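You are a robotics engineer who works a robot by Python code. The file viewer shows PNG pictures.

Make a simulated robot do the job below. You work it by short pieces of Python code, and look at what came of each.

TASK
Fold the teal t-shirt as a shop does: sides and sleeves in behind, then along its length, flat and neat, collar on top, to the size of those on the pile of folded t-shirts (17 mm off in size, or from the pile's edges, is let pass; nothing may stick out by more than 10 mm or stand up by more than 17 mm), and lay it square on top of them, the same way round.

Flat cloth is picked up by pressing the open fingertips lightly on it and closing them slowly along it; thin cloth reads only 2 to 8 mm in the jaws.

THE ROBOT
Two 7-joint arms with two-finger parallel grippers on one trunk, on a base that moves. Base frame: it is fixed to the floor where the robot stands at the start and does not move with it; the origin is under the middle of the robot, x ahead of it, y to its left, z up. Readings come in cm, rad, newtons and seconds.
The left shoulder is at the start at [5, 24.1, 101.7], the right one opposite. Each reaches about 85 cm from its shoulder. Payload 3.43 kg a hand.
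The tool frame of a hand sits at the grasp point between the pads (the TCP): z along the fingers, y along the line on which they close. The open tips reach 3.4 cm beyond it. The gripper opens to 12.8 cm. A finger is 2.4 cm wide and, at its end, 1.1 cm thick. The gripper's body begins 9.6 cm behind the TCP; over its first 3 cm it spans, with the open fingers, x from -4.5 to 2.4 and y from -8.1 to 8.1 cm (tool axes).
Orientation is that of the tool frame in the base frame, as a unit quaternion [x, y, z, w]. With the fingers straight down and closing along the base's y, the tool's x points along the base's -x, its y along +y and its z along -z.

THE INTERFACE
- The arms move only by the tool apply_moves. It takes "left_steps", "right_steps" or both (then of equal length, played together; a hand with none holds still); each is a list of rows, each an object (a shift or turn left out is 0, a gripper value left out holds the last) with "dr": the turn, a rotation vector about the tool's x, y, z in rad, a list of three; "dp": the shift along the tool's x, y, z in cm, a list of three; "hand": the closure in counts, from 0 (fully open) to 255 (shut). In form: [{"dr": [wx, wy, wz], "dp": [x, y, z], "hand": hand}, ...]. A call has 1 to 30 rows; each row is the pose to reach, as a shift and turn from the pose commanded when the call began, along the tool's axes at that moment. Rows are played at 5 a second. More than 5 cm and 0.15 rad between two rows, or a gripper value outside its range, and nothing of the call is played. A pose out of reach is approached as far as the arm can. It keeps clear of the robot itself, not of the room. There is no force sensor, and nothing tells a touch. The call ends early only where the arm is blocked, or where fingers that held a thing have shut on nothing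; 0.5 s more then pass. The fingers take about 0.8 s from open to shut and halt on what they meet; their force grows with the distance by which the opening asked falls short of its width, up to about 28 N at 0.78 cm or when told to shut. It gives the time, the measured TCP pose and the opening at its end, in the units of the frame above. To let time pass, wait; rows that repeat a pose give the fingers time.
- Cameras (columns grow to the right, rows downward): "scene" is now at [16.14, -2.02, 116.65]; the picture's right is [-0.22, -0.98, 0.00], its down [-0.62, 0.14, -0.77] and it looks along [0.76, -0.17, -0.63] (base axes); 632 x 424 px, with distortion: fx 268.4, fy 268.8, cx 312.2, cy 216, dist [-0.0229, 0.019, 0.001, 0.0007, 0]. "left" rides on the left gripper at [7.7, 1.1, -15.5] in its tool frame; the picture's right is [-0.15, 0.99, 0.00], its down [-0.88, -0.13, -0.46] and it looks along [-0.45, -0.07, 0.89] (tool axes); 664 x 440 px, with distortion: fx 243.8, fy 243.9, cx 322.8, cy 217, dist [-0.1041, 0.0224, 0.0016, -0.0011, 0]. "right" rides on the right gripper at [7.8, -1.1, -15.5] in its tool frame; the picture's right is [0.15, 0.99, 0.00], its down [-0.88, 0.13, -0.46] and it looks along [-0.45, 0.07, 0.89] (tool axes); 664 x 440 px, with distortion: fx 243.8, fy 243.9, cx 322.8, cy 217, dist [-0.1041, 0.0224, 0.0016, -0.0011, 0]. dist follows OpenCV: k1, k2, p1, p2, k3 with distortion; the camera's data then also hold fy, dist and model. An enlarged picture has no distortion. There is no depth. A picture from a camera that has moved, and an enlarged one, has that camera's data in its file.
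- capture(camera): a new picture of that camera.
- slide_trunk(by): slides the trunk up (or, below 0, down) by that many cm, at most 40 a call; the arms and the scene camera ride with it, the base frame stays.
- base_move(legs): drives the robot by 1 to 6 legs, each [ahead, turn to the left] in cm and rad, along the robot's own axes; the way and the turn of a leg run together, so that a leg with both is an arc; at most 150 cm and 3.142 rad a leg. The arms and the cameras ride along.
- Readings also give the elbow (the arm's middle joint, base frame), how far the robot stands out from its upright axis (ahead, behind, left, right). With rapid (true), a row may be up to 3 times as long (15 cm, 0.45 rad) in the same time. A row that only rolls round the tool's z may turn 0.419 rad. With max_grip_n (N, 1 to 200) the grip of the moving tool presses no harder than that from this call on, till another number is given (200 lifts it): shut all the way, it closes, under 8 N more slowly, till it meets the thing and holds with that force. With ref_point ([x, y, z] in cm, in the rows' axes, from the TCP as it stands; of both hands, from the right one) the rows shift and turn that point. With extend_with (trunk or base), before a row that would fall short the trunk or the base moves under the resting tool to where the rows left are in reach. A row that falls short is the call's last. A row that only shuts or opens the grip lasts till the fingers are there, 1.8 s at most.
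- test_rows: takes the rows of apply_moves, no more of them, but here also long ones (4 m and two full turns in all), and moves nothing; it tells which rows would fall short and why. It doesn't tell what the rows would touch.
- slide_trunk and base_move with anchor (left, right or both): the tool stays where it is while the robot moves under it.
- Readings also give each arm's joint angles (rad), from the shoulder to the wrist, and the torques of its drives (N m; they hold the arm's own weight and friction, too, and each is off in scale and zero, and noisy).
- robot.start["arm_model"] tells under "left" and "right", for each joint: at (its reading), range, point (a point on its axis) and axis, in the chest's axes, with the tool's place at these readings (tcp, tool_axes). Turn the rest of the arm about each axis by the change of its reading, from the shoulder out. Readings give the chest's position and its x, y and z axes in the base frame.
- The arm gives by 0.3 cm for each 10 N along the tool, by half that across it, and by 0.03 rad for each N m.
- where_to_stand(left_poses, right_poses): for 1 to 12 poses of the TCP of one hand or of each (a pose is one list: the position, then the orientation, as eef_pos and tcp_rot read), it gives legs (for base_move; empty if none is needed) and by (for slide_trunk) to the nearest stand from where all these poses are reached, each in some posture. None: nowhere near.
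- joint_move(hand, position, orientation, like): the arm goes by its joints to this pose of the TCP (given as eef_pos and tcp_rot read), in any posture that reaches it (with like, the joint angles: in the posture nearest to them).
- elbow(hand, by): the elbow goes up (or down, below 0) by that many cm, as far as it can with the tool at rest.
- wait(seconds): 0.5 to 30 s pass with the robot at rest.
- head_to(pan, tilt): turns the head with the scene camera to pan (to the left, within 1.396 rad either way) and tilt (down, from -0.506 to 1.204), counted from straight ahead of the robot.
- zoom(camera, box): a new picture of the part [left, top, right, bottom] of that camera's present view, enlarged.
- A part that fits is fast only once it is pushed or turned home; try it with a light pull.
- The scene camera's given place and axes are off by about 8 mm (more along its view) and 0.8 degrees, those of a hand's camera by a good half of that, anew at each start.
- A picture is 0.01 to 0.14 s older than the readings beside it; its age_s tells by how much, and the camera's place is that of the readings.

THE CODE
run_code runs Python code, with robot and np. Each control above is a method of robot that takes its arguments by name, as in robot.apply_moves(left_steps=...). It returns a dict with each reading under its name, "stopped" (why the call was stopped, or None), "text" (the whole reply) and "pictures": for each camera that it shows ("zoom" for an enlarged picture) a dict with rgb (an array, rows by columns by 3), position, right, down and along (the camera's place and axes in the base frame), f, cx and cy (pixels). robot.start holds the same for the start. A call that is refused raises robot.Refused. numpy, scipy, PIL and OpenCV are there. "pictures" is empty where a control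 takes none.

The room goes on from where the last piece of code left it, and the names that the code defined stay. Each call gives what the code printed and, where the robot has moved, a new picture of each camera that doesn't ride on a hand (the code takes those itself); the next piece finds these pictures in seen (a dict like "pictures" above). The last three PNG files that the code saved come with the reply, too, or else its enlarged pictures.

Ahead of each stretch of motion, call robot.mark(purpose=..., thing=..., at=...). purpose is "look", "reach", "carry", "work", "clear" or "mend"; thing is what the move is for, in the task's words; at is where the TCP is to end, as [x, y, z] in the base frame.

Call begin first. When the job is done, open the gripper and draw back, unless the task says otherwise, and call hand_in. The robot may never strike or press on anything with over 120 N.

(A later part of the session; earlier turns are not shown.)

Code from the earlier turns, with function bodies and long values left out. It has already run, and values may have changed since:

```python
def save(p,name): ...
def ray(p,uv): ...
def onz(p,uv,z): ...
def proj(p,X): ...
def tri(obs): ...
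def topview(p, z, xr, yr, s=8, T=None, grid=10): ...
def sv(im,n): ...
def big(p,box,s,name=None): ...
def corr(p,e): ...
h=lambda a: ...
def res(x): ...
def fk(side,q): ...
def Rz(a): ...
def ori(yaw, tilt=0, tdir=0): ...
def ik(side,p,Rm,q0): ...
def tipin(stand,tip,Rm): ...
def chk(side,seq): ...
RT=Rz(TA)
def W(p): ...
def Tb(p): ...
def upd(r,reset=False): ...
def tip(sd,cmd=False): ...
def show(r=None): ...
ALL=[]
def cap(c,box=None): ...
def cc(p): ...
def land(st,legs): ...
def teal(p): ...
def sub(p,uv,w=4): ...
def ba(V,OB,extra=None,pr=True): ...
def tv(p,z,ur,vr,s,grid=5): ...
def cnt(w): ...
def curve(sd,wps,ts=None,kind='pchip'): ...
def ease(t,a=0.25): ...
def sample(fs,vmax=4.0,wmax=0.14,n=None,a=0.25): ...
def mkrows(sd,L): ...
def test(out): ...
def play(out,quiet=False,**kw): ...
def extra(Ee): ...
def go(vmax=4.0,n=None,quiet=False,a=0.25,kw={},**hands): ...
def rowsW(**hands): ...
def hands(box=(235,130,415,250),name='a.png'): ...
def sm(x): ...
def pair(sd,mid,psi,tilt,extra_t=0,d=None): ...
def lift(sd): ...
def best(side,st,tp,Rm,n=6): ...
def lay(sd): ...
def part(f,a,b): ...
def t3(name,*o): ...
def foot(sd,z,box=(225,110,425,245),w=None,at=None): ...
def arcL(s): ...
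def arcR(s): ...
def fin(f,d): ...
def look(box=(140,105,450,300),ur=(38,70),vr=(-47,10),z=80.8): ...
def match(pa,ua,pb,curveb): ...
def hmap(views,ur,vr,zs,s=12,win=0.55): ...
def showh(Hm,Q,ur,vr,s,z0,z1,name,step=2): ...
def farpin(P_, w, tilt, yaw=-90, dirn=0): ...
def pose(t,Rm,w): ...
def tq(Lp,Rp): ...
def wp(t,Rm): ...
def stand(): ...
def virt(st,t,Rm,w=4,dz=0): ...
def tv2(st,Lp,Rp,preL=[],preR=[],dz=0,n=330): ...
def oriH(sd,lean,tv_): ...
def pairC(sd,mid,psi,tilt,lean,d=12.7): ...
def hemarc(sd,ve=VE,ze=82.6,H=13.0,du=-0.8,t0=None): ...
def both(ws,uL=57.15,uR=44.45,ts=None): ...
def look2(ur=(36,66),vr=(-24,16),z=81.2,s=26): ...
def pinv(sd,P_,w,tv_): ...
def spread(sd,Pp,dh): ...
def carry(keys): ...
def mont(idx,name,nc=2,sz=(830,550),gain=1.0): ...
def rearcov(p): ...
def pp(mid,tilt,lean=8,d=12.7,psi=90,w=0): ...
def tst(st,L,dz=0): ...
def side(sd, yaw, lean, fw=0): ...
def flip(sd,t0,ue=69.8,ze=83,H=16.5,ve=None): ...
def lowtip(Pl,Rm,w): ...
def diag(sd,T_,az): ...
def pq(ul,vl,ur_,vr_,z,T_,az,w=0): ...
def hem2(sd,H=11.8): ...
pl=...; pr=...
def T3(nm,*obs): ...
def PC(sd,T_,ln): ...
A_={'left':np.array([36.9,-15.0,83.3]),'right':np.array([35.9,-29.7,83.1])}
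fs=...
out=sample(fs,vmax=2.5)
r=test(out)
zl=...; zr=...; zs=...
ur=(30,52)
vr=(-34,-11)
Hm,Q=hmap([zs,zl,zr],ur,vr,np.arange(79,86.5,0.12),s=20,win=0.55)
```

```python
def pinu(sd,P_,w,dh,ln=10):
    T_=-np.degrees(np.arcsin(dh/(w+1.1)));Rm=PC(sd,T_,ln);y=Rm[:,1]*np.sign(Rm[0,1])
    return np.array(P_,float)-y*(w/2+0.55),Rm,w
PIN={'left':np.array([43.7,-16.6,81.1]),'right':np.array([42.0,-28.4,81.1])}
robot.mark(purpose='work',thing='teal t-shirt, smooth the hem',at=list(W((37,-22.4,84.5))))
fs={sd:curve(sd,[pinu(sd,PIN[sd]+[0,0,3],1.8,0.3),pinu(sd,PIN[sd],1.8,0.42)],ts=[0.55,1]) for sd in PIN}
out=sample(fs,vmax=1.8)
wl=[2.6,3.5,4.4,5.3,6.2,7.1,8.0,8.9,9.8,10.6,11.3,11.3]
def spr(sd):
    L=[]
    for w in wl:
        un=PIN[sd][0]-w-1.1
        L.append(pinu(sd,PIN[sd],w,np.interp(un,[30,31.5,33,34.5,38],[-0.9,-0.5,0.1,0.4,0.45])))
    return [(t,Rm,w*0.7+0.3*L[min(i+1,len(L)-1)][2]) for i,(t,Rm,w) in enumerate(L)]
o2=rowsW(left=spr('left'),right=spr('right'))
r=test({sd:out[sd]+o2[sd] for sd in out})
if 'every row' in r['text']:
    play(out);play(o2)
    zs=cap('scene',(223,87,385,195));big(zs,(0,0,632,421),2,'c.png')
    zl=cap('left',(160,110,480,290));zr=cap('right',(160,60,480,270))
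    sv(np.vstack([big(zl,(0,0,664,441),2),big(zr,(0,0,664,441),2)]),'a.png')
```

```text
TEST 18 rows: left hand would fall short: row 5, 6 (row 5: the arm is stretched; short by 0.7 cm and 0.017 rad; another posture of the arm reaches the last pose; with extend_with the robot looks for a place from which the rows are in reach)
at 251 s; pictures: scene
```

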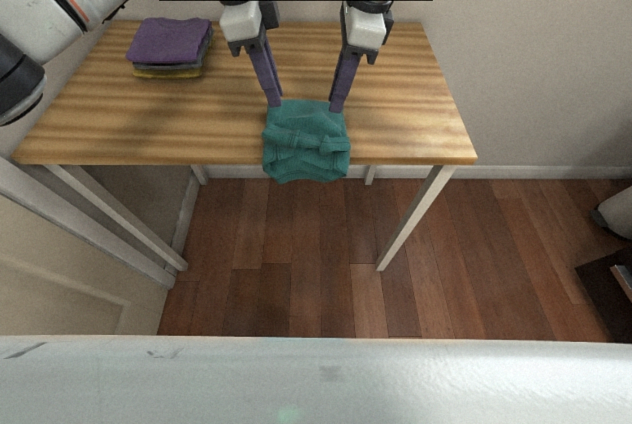

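```python
fs={sd:curve(sd,[pinu(sd,PIN[sd]+[0,0,3],1.8,0.05),pinu(sd,PIN[sd],1.8,0.15)],ts=[0.55,1]) for sd in PIN}
out=sample(fs,vmax=1.8)
def spr(sd):
    L=[]
    for w in wl:
        un=PIN[sd][0]-w-1.1
        L.append(pinu(sd,PIN[sd],w,min((w+1.1)*0.085,np.interp(un,[30,31.5,33,34.5,38],[-0.9,-0.5,0.1,0.4,0.45]))))
    return [(t,Rm,w*0.7+0.3*L[min(i+1,len(L)-1)][2]) for i,(t,Rm,w) in enumerate(L)]
o2=rowsW(left=spr('left'),right=spr('right'))
r=test({sd:out[sd]+o2[sd] for sd in out})
if 'every row' in r['text']:
    play(out);play(o2)
    zs=cap('scene',(223,87,385,195));big(zs,(0,0,632,421),2,'c.png')
    zl=cap('left',(160,110,480,290));zr=cap('right',(160,60,480,270))
    sv(np.vstack([big(zl,(0,0,664,441),2),big(zr,(0,0,664,441),2)]),'a.png')
```

```text
TEST 18 rows: every row is in reach
t 253.0 stopped None stand [-19.27 -23.08] -0.2 chest z 110.93 out [69.0, 28.0, 32.0, 33.0]
  left tip [ 42.19 -16.61  81.26] cmd [ 42.25 -16.6   81.17] w 1.8 elb [ 16.63   1.39 107.3 ] q [ 1.44  0.08 -1.31  0.62 -1.68  1.56  2.1 ] tq [14.96 -0.02  3.67  1.53  0.12 -0.06  0.03]
  right tip [ 40.54 -28.37  81.25] cmd [ 40.55 -28.4   81.17] w 1.86 elb [ 16.56 -49.   112.  ] q [ 1.62  0.12 -1.86  0.77 -1.16  1.35 -0.97] tq [15.92 -1.02  3.95 -0.9   0.08  0.04  0.07]
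t 255.6 stopped None stand [-19.27 -23.08] -0.3 chest z 110.85 out [64.0, 28.0, 40.0, 39.0]
  left tip [ 37.52 -16.64  80.87] cmd [ 37.51 -16.6   80.82] w 11.28 elb [ 15.19   9.36 105.  ] q [ 1.36  0.34 -1.32  1.22 -1.74  1.5   2.43] tq [14.4   0.44  5.87  1.66  0.09 -0.1   0.07]
  right tip [ 35.85 -28.41  80.66] cmd [ 35.82 -28.4   80.65] w 11.28 elb [ 15.23 -55.27 115.1 ] q [ 1.74  0.32 -1.96  1.33 -1.27  1.1  -0.65] tq [14.17 -1.    5.93 -1.49  0.21  0.05 -0.04]
at 256 s; pictures: scene, c.png, a.png
```

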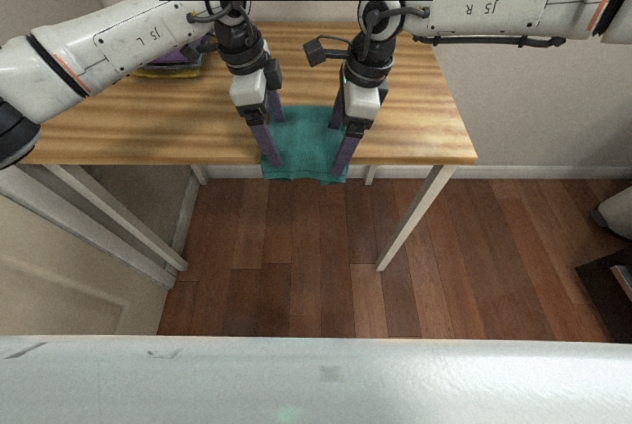

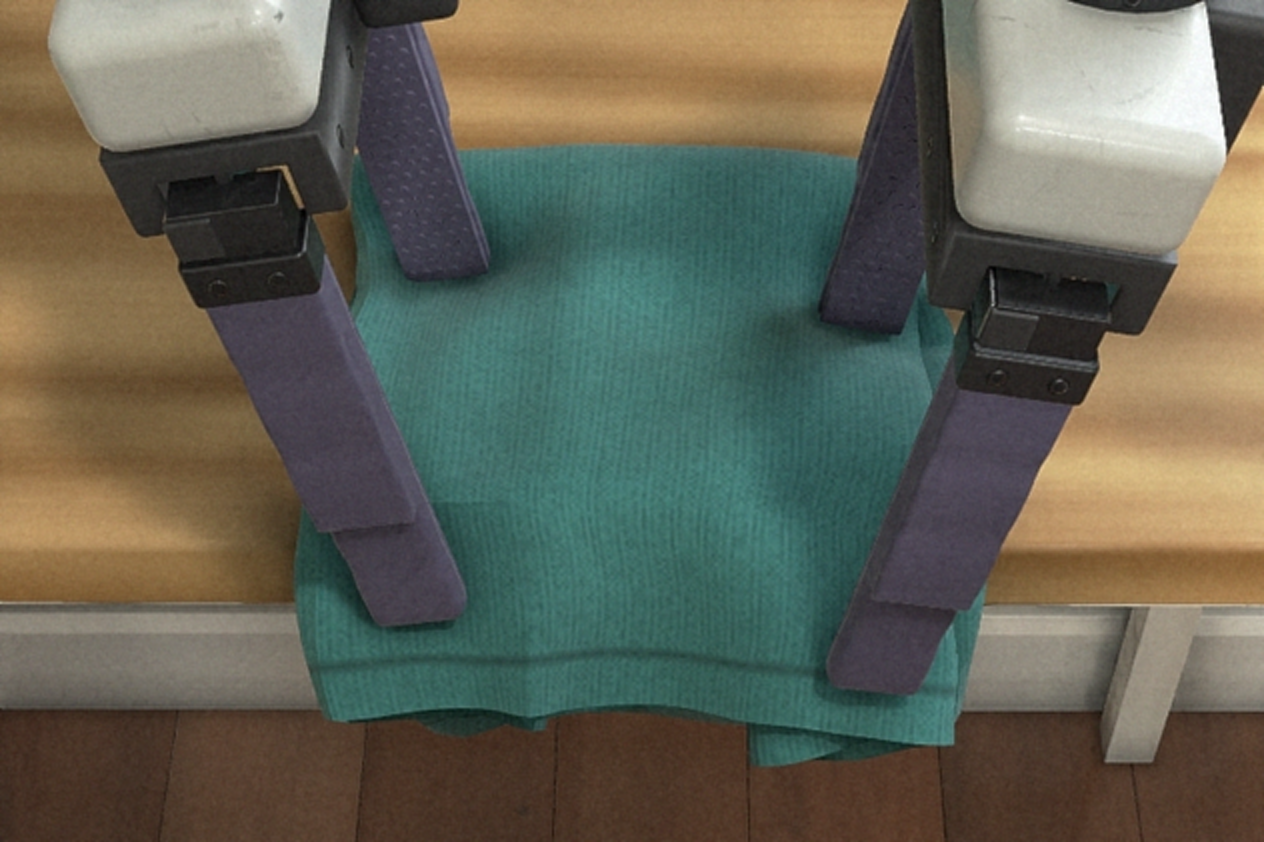

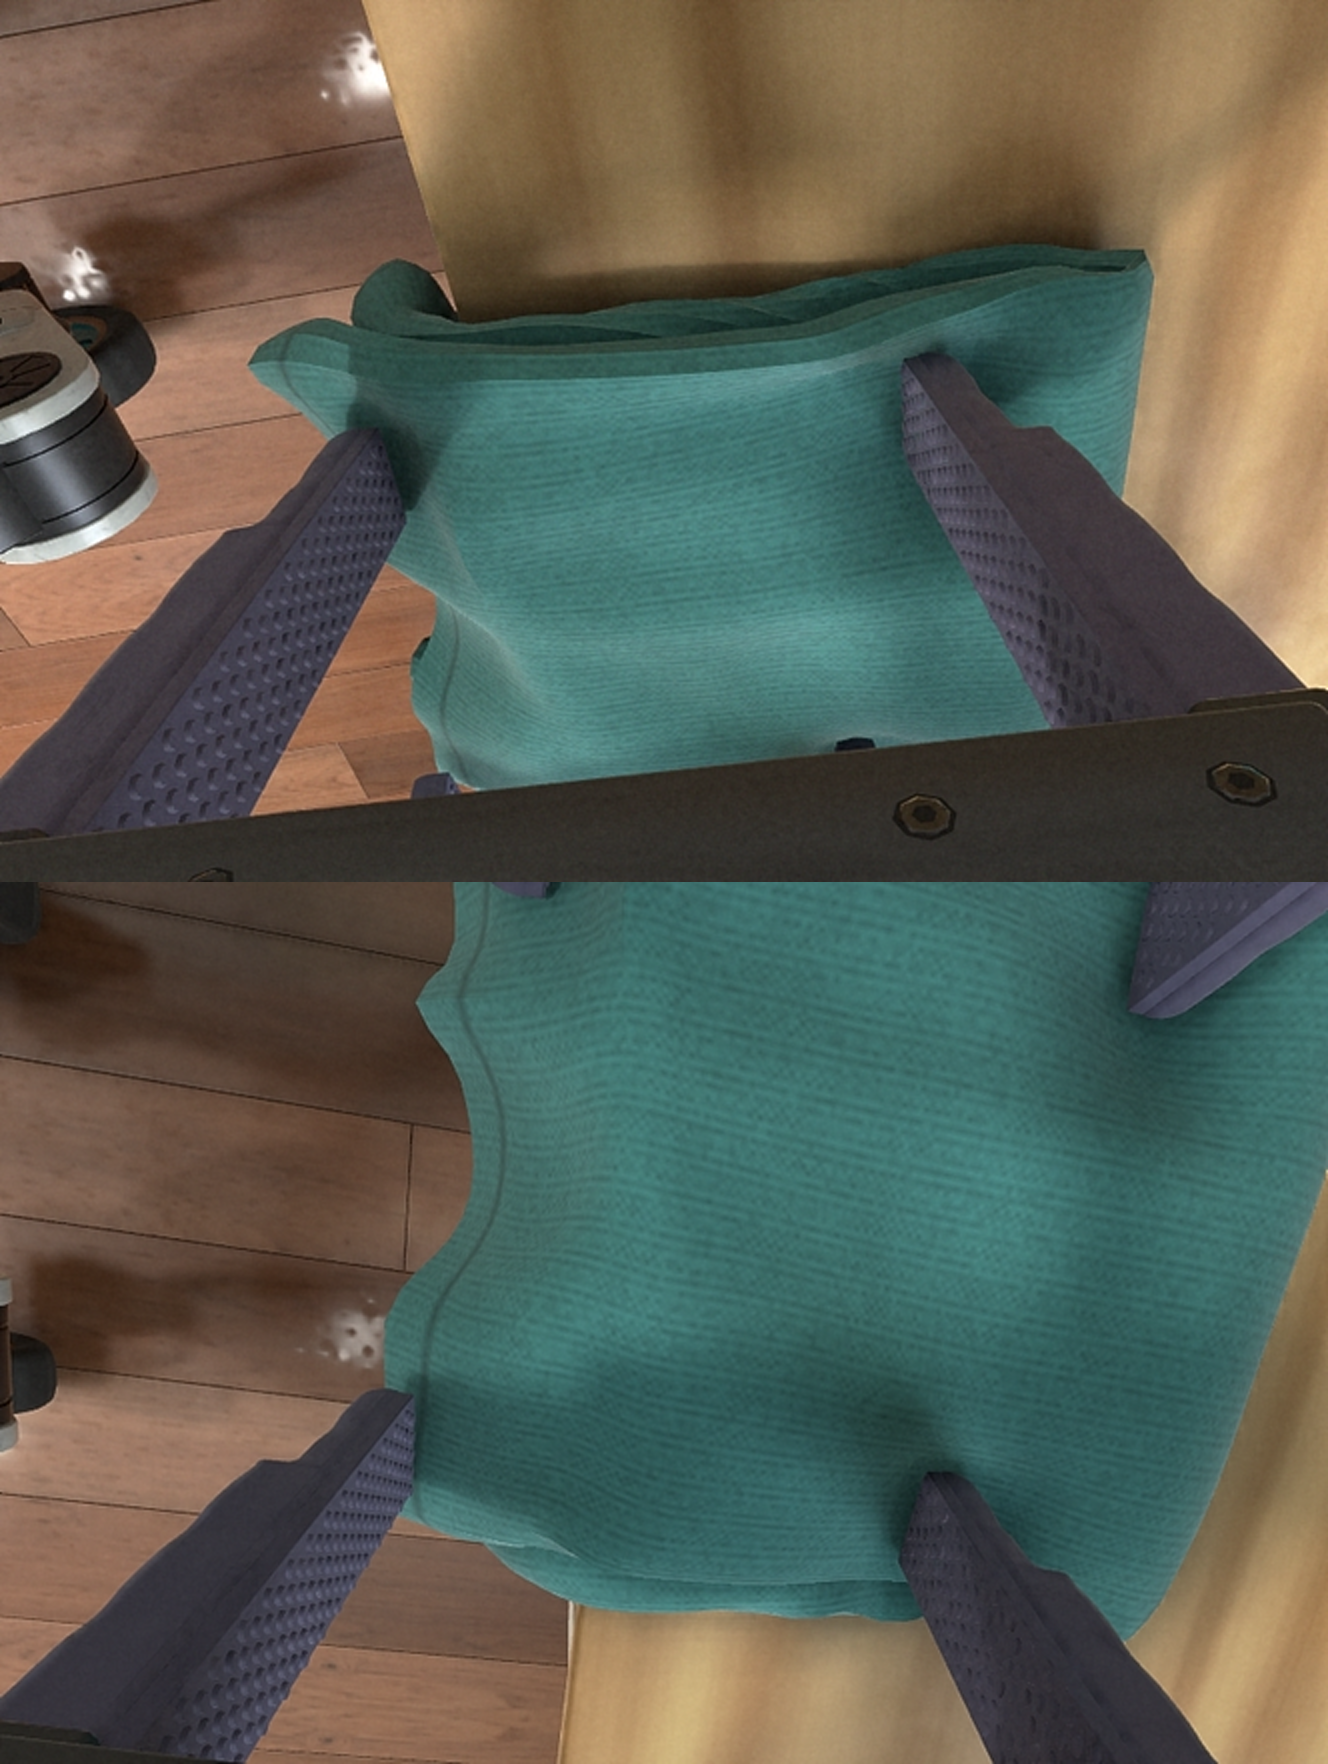

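```python
robot.mark(purpose='reach',thing='corners of the folded teal t-shirt',at=list(W((22.5,-22.5,83))))
PRE={'left':np.array([26.2,-11.6,81.3]),'right':np.array([26.0,-33.4,81.3])}
fs={}
for sd,sg in(('left',1),('right',-1)):
    t=tip(sd,1)
    fs[sd]=curve(sd,[(t+[-0.2,0.3*sg,4.2],None,11),(np.array([31,-22.5+9*sg,87]),diag(sd,36,26),8),(PRE[sd],diag(sd,60,34),6)],ts=[0.22,0.6,1])
out=sample(fs,vmax=3.0);r=test(out)
if 'every row' in r['text']:
    play(out)
    zs=cap('scene',(235,90,375,195));big(zs,(0,0,632,421),2,'c.png')
    zl=cap('left',(200,90,460,290));zr=cap('right',(200,40,460,240))
    sv(np.vstack([big(zl,(0,0,664,441),2),big(zr,(0,0,664,441),2)]),'a.png')
```

```text
TEST 19 rows: every row is in reach
t 261.2 stopped None stand [-19.27 -23.08] -0.3 chest z 110.85 out [48.0, 28.0, 56.0, 55.0]
  left tip [ 26.16 -11.56  81.27] cmd [ 26.2 -11.6  81.3] w 5.95 elb [-10.78  25.77  92.2 ] q [ 0.09  0.96 -0.64  2.38 -2.86  0.76  2.17] tq [ 5.76  4.83  4.52  4.32 -0.42 -0.78  0.02]
  right tip [ 26.01 -33.4   81.31] cmd [ 26.  -33.4  81.3] w 6.17 elb [-10.81 -70.6   90.9 ] q [ 0.1   0.9  -0.65  2.38 -2.85  0.8  -1.01] tq [ 5.7   2.65  3.85  4.76 -0.44 -0.66  0.03]
at 261 s; pictures: scene, c.png, a.png
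```

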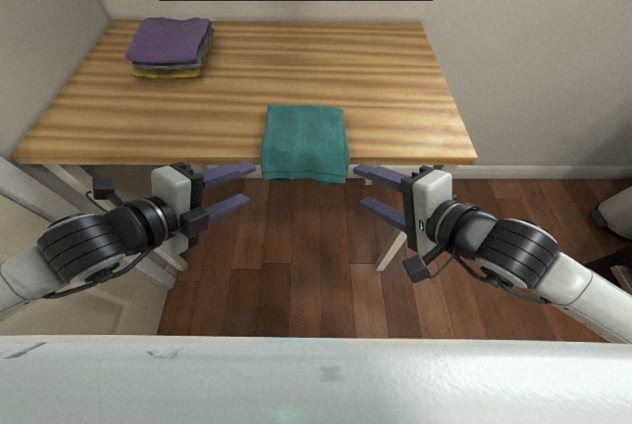

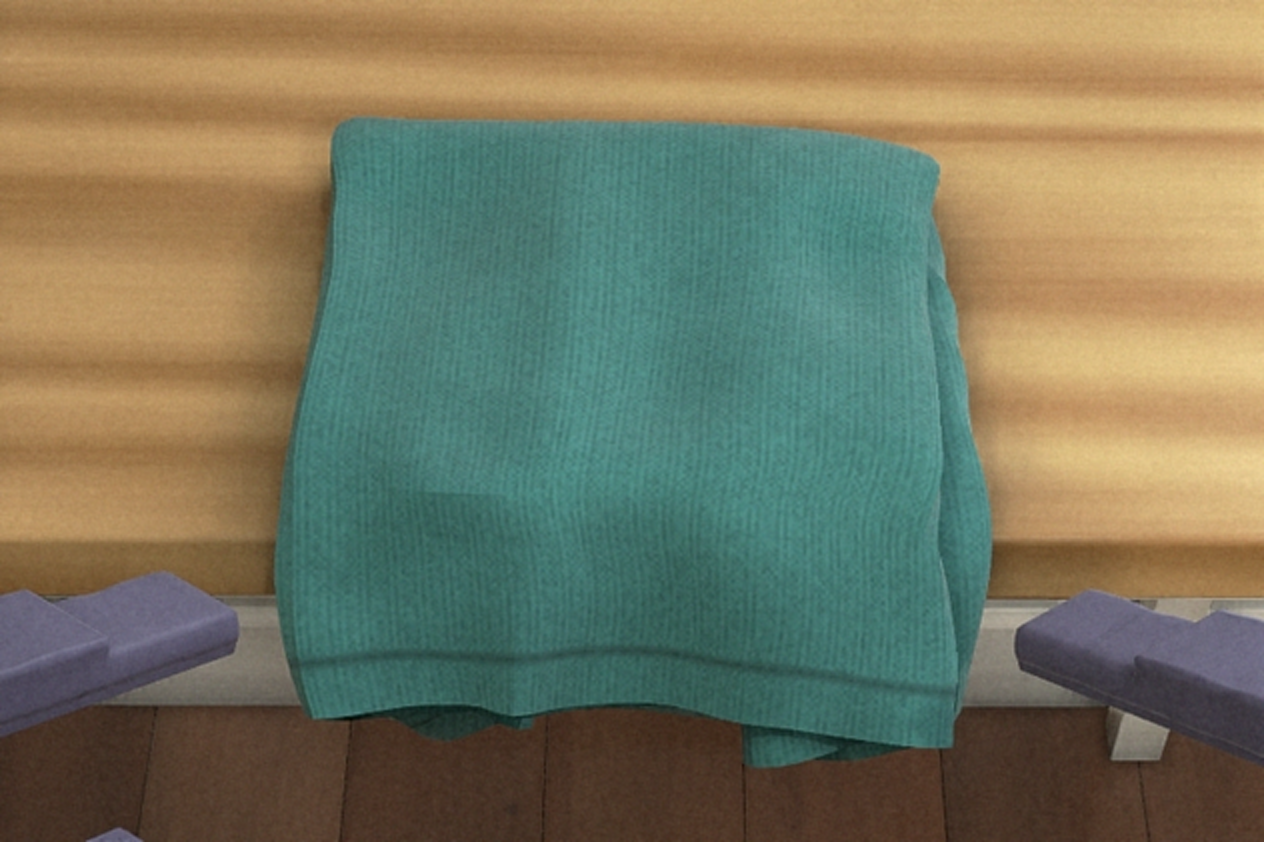

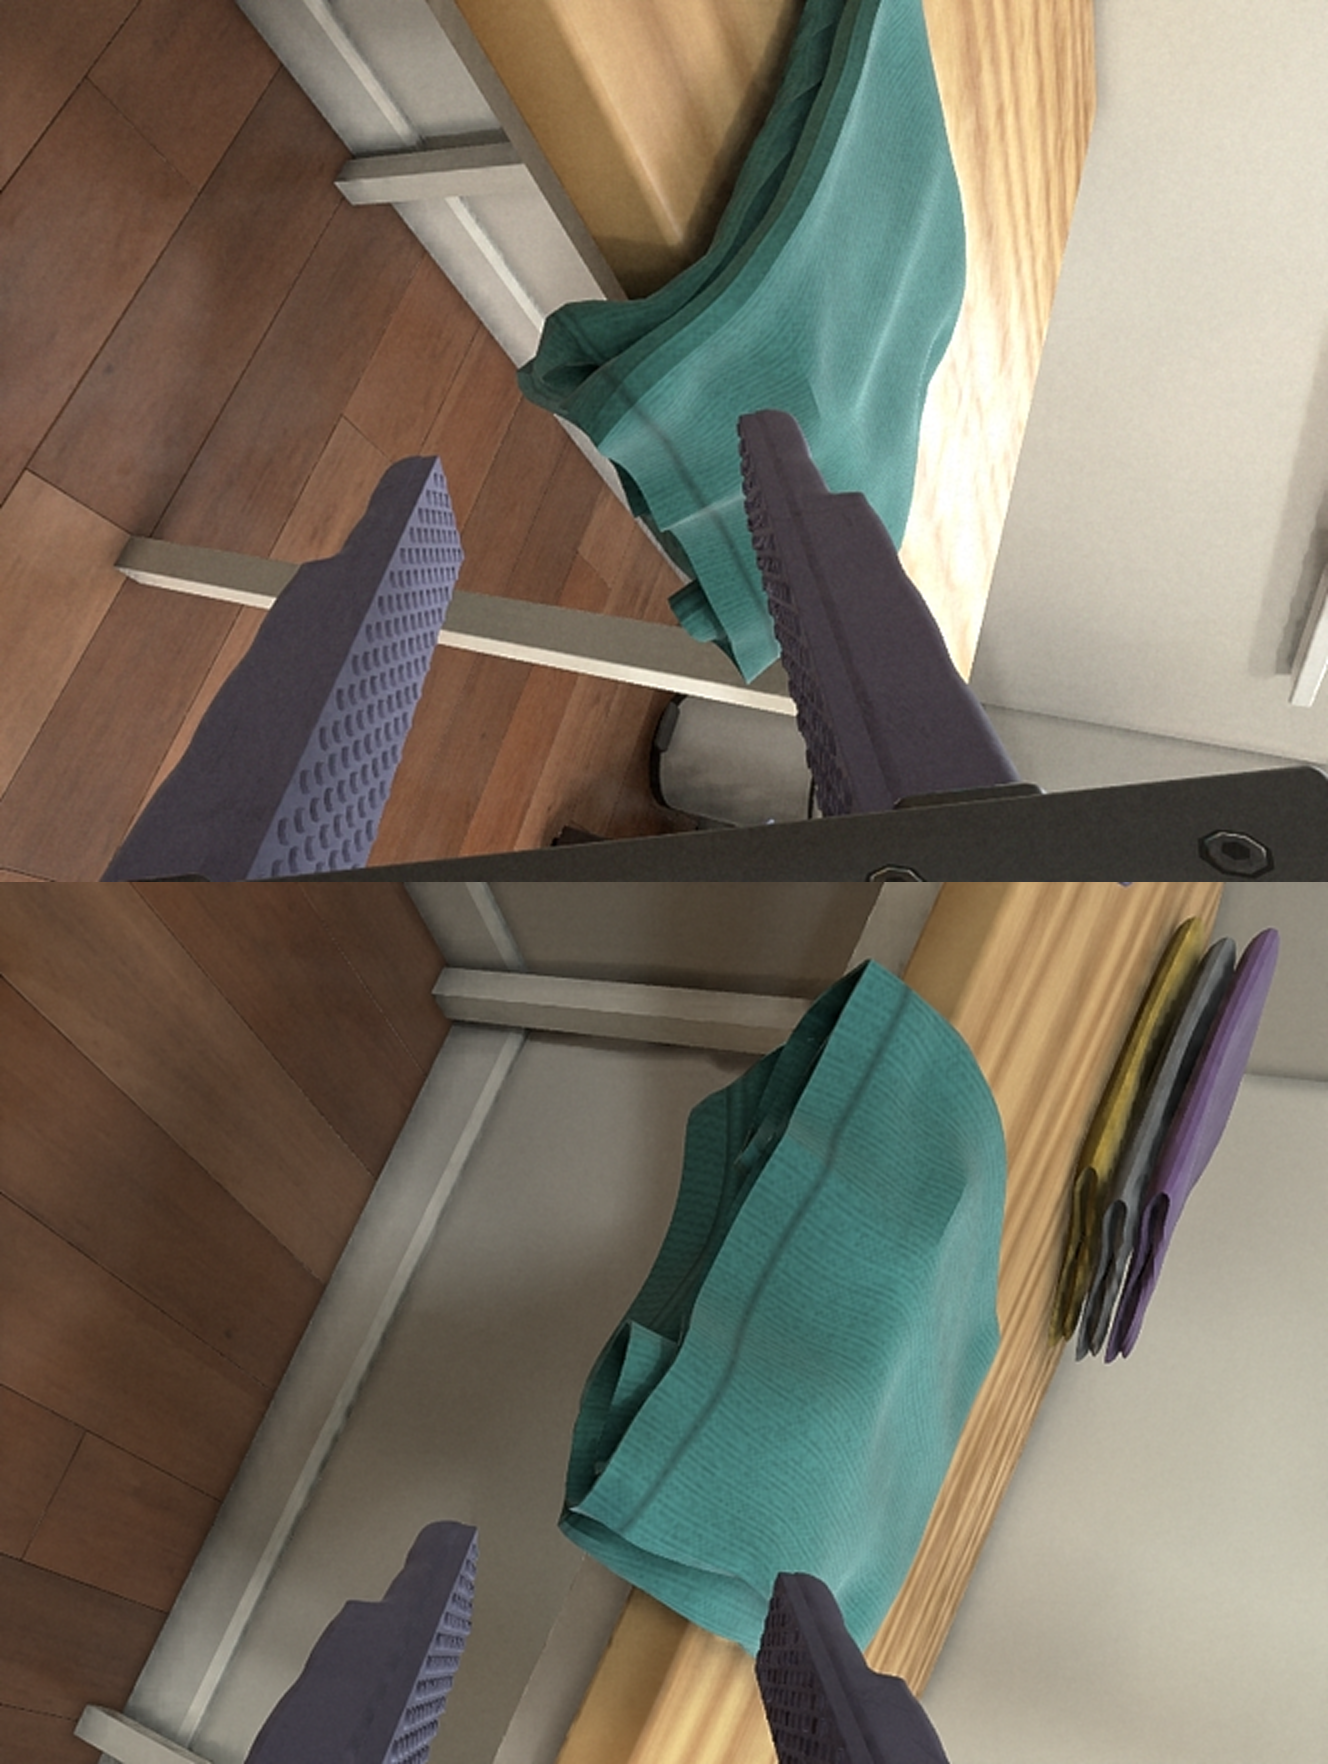

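```python
T3('hemL',(zs,h((312,718))),(zl,h((598,445))),(zr,h((869,78))))
T3('hemR',(zs,h((952,746))),(zl,h((750,683))),(zr,h((580,628))))
T3('shR',(zs,h((957,722))),(zr,h((560,643))))
T3('tipL',(zs,h((445,740))),(zl,h((520,378))),(zr,h((692,226))))
T3('flapRin',(zs,h((750,765))),(zl,h((669,597))),(zr,h((632,440))))
for u in (31,31.5,32,32.5):
    o=Tb(zl['position']);d=RT.T@ray(cc(zl),h((547,318)))[0];o=Tb(cc(zl)['position']);print('shL',(o+d*(u-o[0])/d[0]).round(2))
pl=cap('left');pr=cap('right');sv(np.vstack([big(pl,(0,0,664,300),2),big(pr,(0,0,664,300),2)]),'a.png')
print([Tb(onz(cc(zs),h(q),z)[0]).round(1) for q,z in(((345,120),82),((640,122),82.3),((935,160),82),((280,540),80.8),((990,540),80.5),((940,420),81.8),((305,420),82))])
print('edge',Tb(onz(cc(zs),h((150,545)),79.8)[0]))
```

```text
hemL [ 29.12 -14.4   78.74] [0.25, 0.01, 0.25]
hemR [ 29.24 -31.    77.53] [0.22, 0.04, 0.24]
shR [ 30.76 -31.29  76.45] [0.11, 0.11]
tipL [ 32.68 -16.84  73.3 ] [0.29, 0.13, 0.24]
flapRin [ 29.88 -25.54  76.06] [0.33, 0.16, 0.36]
shL [ 31.   -11.87  77.75]
shL [ 31.5  -12.47  77.2 ]
shL [ 32.   -13.06  76.65]
shL [ 32.5  -13.65  76.1 ]
[array([ 48. , -13.9,  82. ]), array([ 47.6, -22.4,  82.3]), array([ 46.4, -30.9,  82. ]), array([ 33. , -13.4,  80.8]), array([ 33.5, -31.8,  80.5]), array([ 36.4, -30.5,  81.8]), array([ 36. , -13.9,  82. ])]
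edge [33.72 -9.73 79.8 ]
at 261 s; pictures: a.png
```

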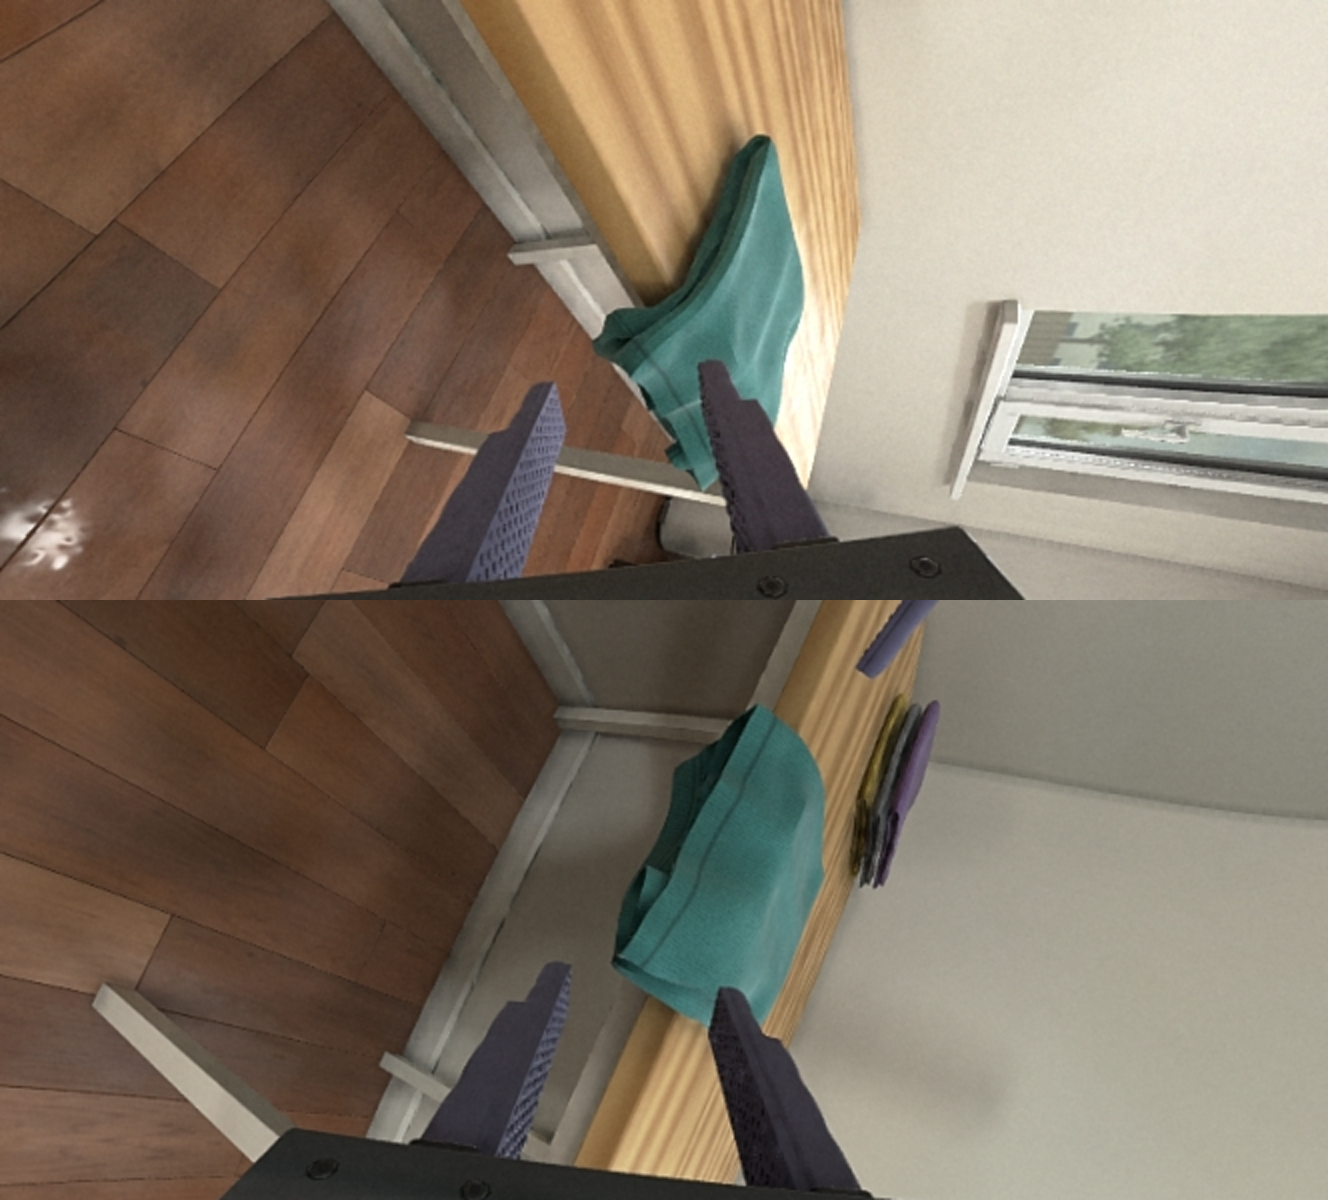

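```python
RD={sd:diag(sd,60,34) for sd in('left','right')}
HK={'left':[((28.2,-12.0,74.6),11.8),((30.6,-13.5,73.5),11.8),((33.2,-15.3,73.3),11.8)],'right':[((27.8,-32.8,74.8),11.8),((30.1,-31.2,73.8),11.8),((32.6,-29.5,73.6),11.8)]}
HK2={'left':[((33.0,-15.4,75.0),10),((32.0,-15.5,77.3),7),((31.5,-15.6,79.0),4.5),((31.6,-15.6,79.9),3.2)],'right':[((32.2,-29.4,75.2),10),((31.4,-29.3,77.3),7),((31.0,-29.3,79),4.5),((31.0,-29.3,79.9),3.2)]}
fs={sd:curve(sd,[lowtip(p,RD[sd],w) for p,w in HK[sd]],ts=[0.45,0.72,1]) for sd in HK}
out=sample(fs,vmax=1.8)
o2=rowsW(**{sd:[lowtip(p,RD[sd],w) for p,w in HK2[sd]] for sd in HK2})
r=test({sd:out[sd]+o2[sd] for sd in out})
print('slab bottom z', [ (lambda o,d:(o+d*(34.1-o[0])/d[0]).round(1))(Tb(cc(zs)['position']),RT.T@ray(cc(zs),h(q))[0]) for q in ((150,545),(150,597))])
if 'every row' in r['text']:
    robot.mark(purpose='reach',thing='corners of the folded teal t-shirt',at=list(W((29,-22.5,82))))
    play(out)
    zs=cap('scene',(235,100,375,205));big(zs,(0,0,632,421),2,'c.png')
    zl=cap('left',(170,90,470,290));zr=cap('right',(170,70,470,270))
    sv(np.vstack([big(zl,(0,0,664,441),2),big(zr,(0,0,664,441),2)]),'a.png')
```

```text
TEST 13 rows: every row is in reach
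slab bottom z [array([34.1, -9.6, 79.4]), array([34.1, -9.2, 77.3])]
t 263.3 stopped None stand [-19.27 -23.08] -0.3 chest z 110.87 out [58.0, 28.0, 48.0, 48.0]
  left tip [ 35.64 -16.96  78.39] cmd [ 35.65 -16.95  78.41] w 11.81 elb [-3.51 18.28 87.3 ] q [ 0.37  0.63 -0.77  2.   -2.79  0.78  1.99] tq [ 8.26  2.25  4.9   4.75 -0.26 -0.95 -0.03]
  right tip [ 35.06 -27.83  78.71] cmd [ 35.05 -27.85  78.71] w 11.75 elb [ -3.49 -63.48  86.8 ] q [ 0.38  0.6  -0.79  2.01 -2.81  0.82 -1.14] tq [ 8.18 -0.08  4.32  4.98 -0.35 -0.79 -0.01]
at 263 s; pictures: scene, c.png, a.png
```

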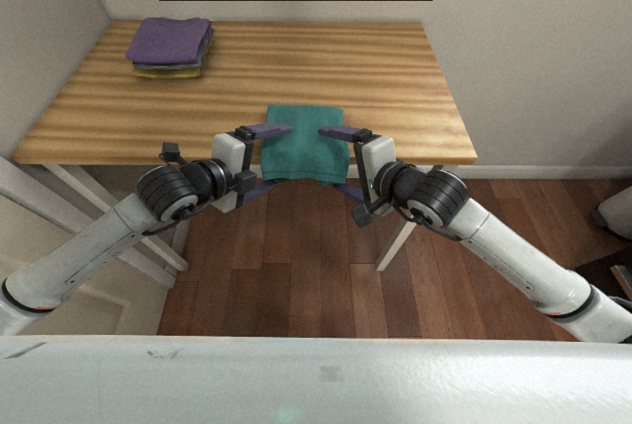

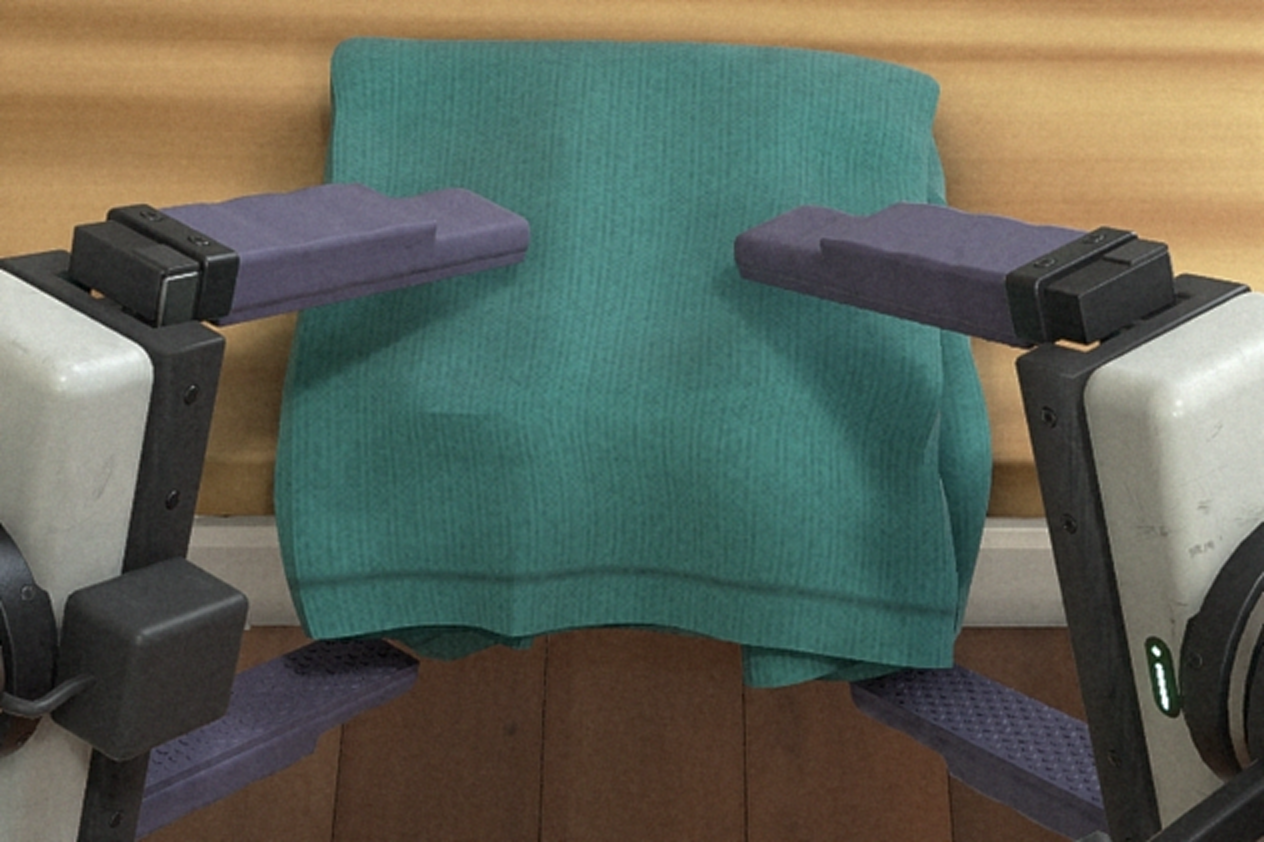

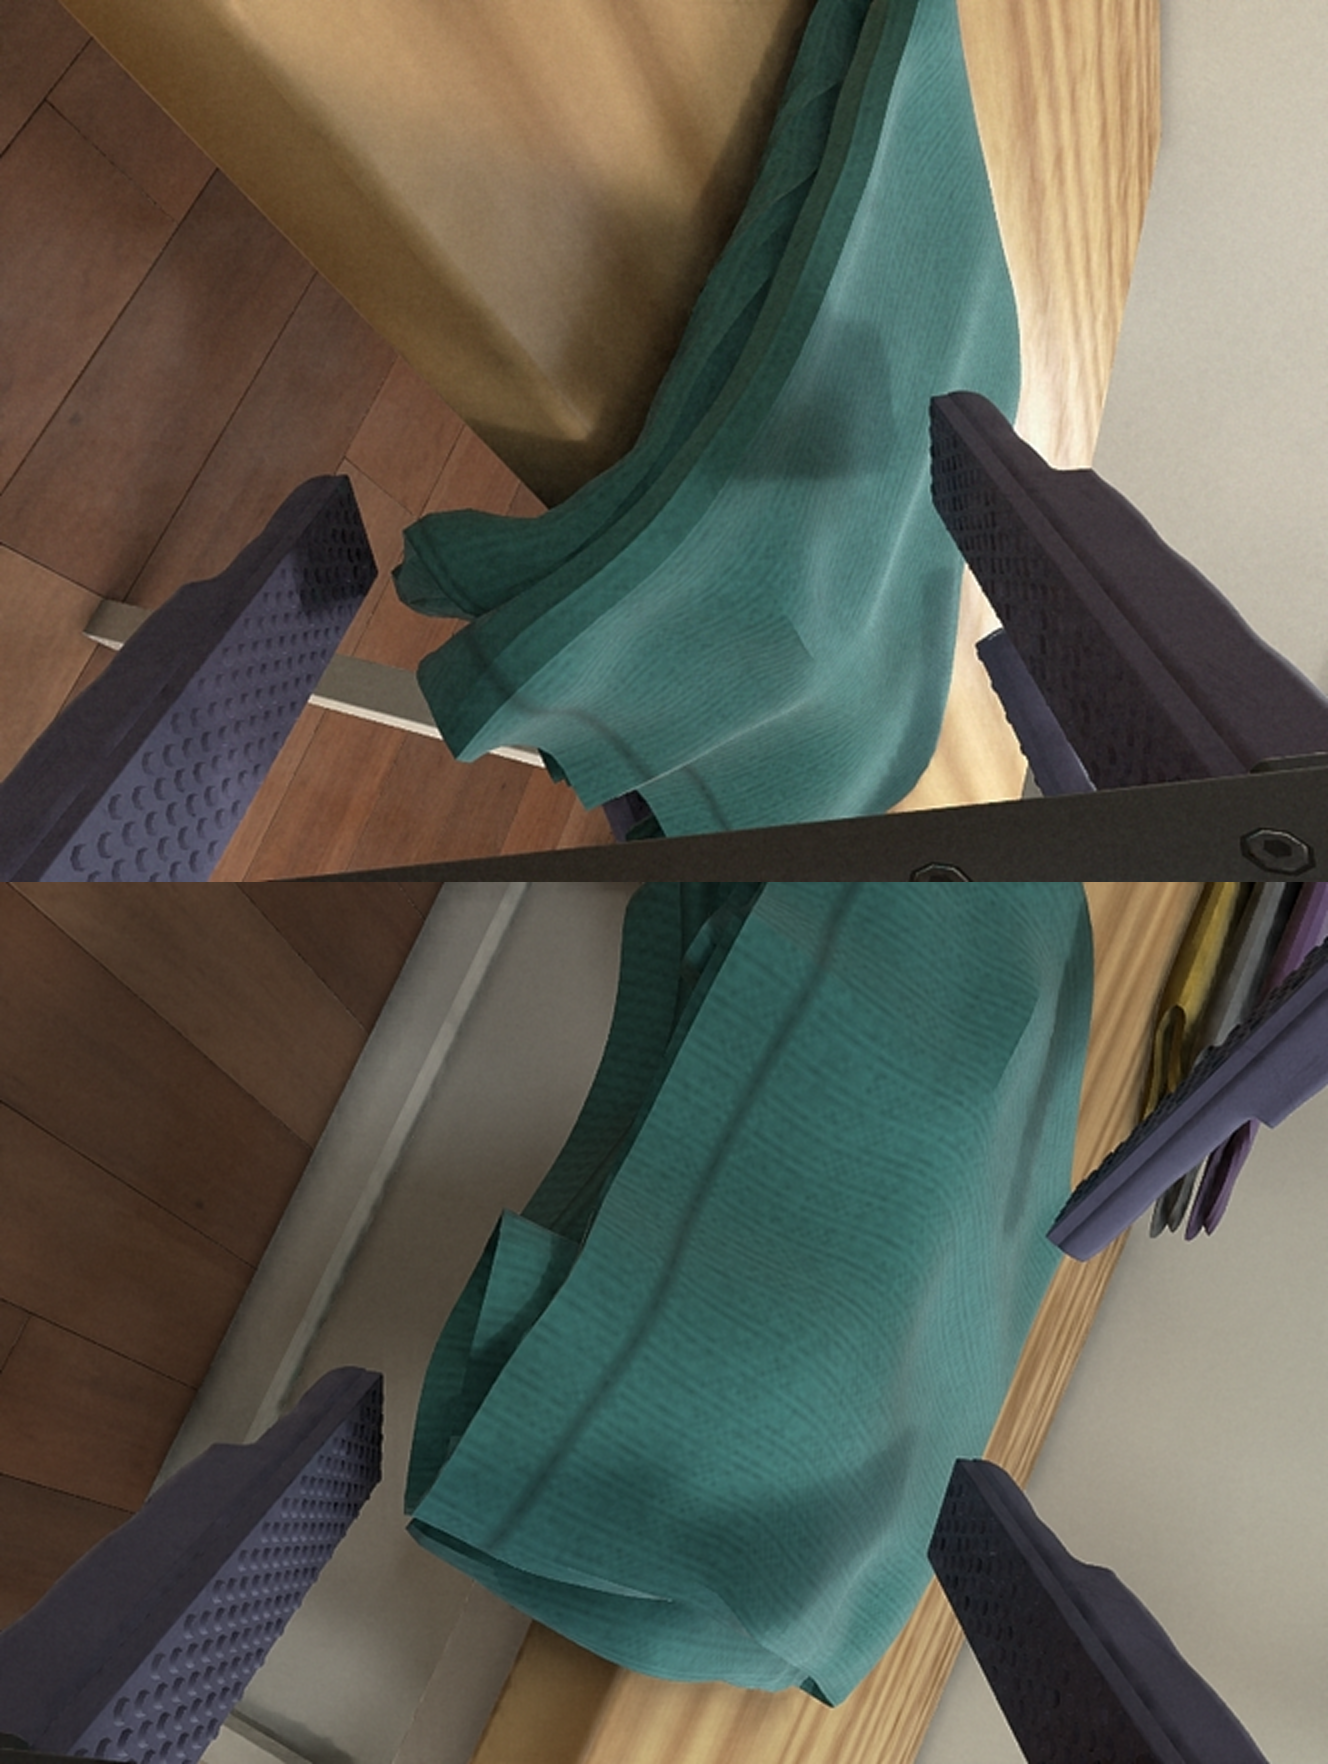

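```python
Ls=[p for p in ALL if p['cam']=='left' and p['f']>300];Rs=[p for p in ALL if p['cam']=='right' and p['f']>300]
zl0,zr0=Ls[-2],Rs[-2]
T3('shL',(zl0,h((547,318))),(zl,h((407,532))))
T3('shL2',(zl0,h((572,301))),(zl,h((432,513))))
T3('tipL',(zl0,h((519,375))),(zl,h((393,575))),(zs,h((445,659))))
T3('hemL',(zl0,h((598,445))),(zl,h((462,760))))
T3('shR',(zr0,h((560,643))),(zr,h((407,643))))
T3('hemR',(zr0,h((580,628))),(zr,h((412,634))))
T3('tipR',(zr0,h((580,505))),(zr,h((437,463))))
T3('crestR',(zs,h((938,85))),(zr,h((835,823))))
print(proj(cc(zr),[W(x) for x in [(32,-27.3,74),(31,-27.3,75),(31.5,-27.3,74.5)]])*2)
```

```text
shL [ 32.72 -13.96  75.88] [0.04, 0.04]
shL2 [ 32.9  -13.45  76.85] [0.0, 0.0]
tipL [ 32.89 -16.93  72.91] [0.14, 0.02, 0.16]
hemL [ 29.1  -14.45  78.79] [0.07, 0.07]
shR [ 31.66 -31.16  75.97] [0.05, 0.05]
hemR [ 29.9  -30.98  77.32] [0.07, 0.07]
tipR [ 29.83 -28.    76.07] [0.22, 0.22]
crestR [ 46.79 -31.04  81.57] [0.03, 0.03]
[[424.82 436.67]
 [436.27 427.42]
 [430.35 432.2 ]]
at 263 s; pictures: none, as the robot has not moved
```

```python
HK2={'left':[((33.4,-15.0,72.4),12.5),((34.5,-15.3,72.4),12.5),((34.2,-15.3,73.8),11.5),((33.0,-15.3,74.8),10.2),((31.8,-15.4,76.3),8.5),((31.2,-15.6,78.2),6.2),((31.3,-15.8,79.7),4.4)],
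     'right':[((32.8,-29.7,72.9),12.5),((33.6,-29.6,72.9),12.5),((33.3,-29.5,74.3),11.5),((32.3,-29.4,75.2),10.2),((31.3,-29.3,76.5),8.5),((30.8,-29.2,78.2),6.2),((31.0,-29.2,79.7),4.4)]}
fs={sd:curve(sd,[lowtip(p,RD[sd],w) for p,w in HK2[sd]]) for sd in HK2}
out=sample(fs,n=13,a=0.12);r=test(out)
if 'every row' in r['text']:
    play(out)
    zs=cap('scene',(235,100,375,205));big(zs,(0,0,632,421),2,'c.png')
    zl=cap('left',(210,100,430,270));zr=cap('right',(210,90,430,260))
    sv(np.vstack([big(zl,(0,0,664,441),2),big(zr,(0,0,664,441),2)]),'a.png')
```

```text
TEST 13 rows: every row is in reach
t 266.3 stopped None stand [-19.27 -23.08] -0.3 chest z 110.87 out [54.0, 28.0, 50.0, 49.0]
  left tip [ 32.18 -16.4   81.6 ] cmd [ 32.21 -16.42  81.61] w 4.4 elb [-4.84 20.02 88.  ] q [ 0.33  0.7  -0.73  2.19 -2.8   0.89  2.05] tq [ 7.6   2.37  4.75  4.8  -0.41 -0.84  0.01]
  right tip [ 31.93 -28.6   81.63] cmd [ 31.91 -28.58  81.61] w 4.34 elb [ -4.69 -65.04  87.4 ] q [ 0.34  0.66 -0.76  2.18 -2.83  0.92 -1.1 ] tq [ 7.83  0.31  4.26  4.39 -0.4  -0.73 -0.03]
at 266 s; pictures: scene, c.png, a.png
```

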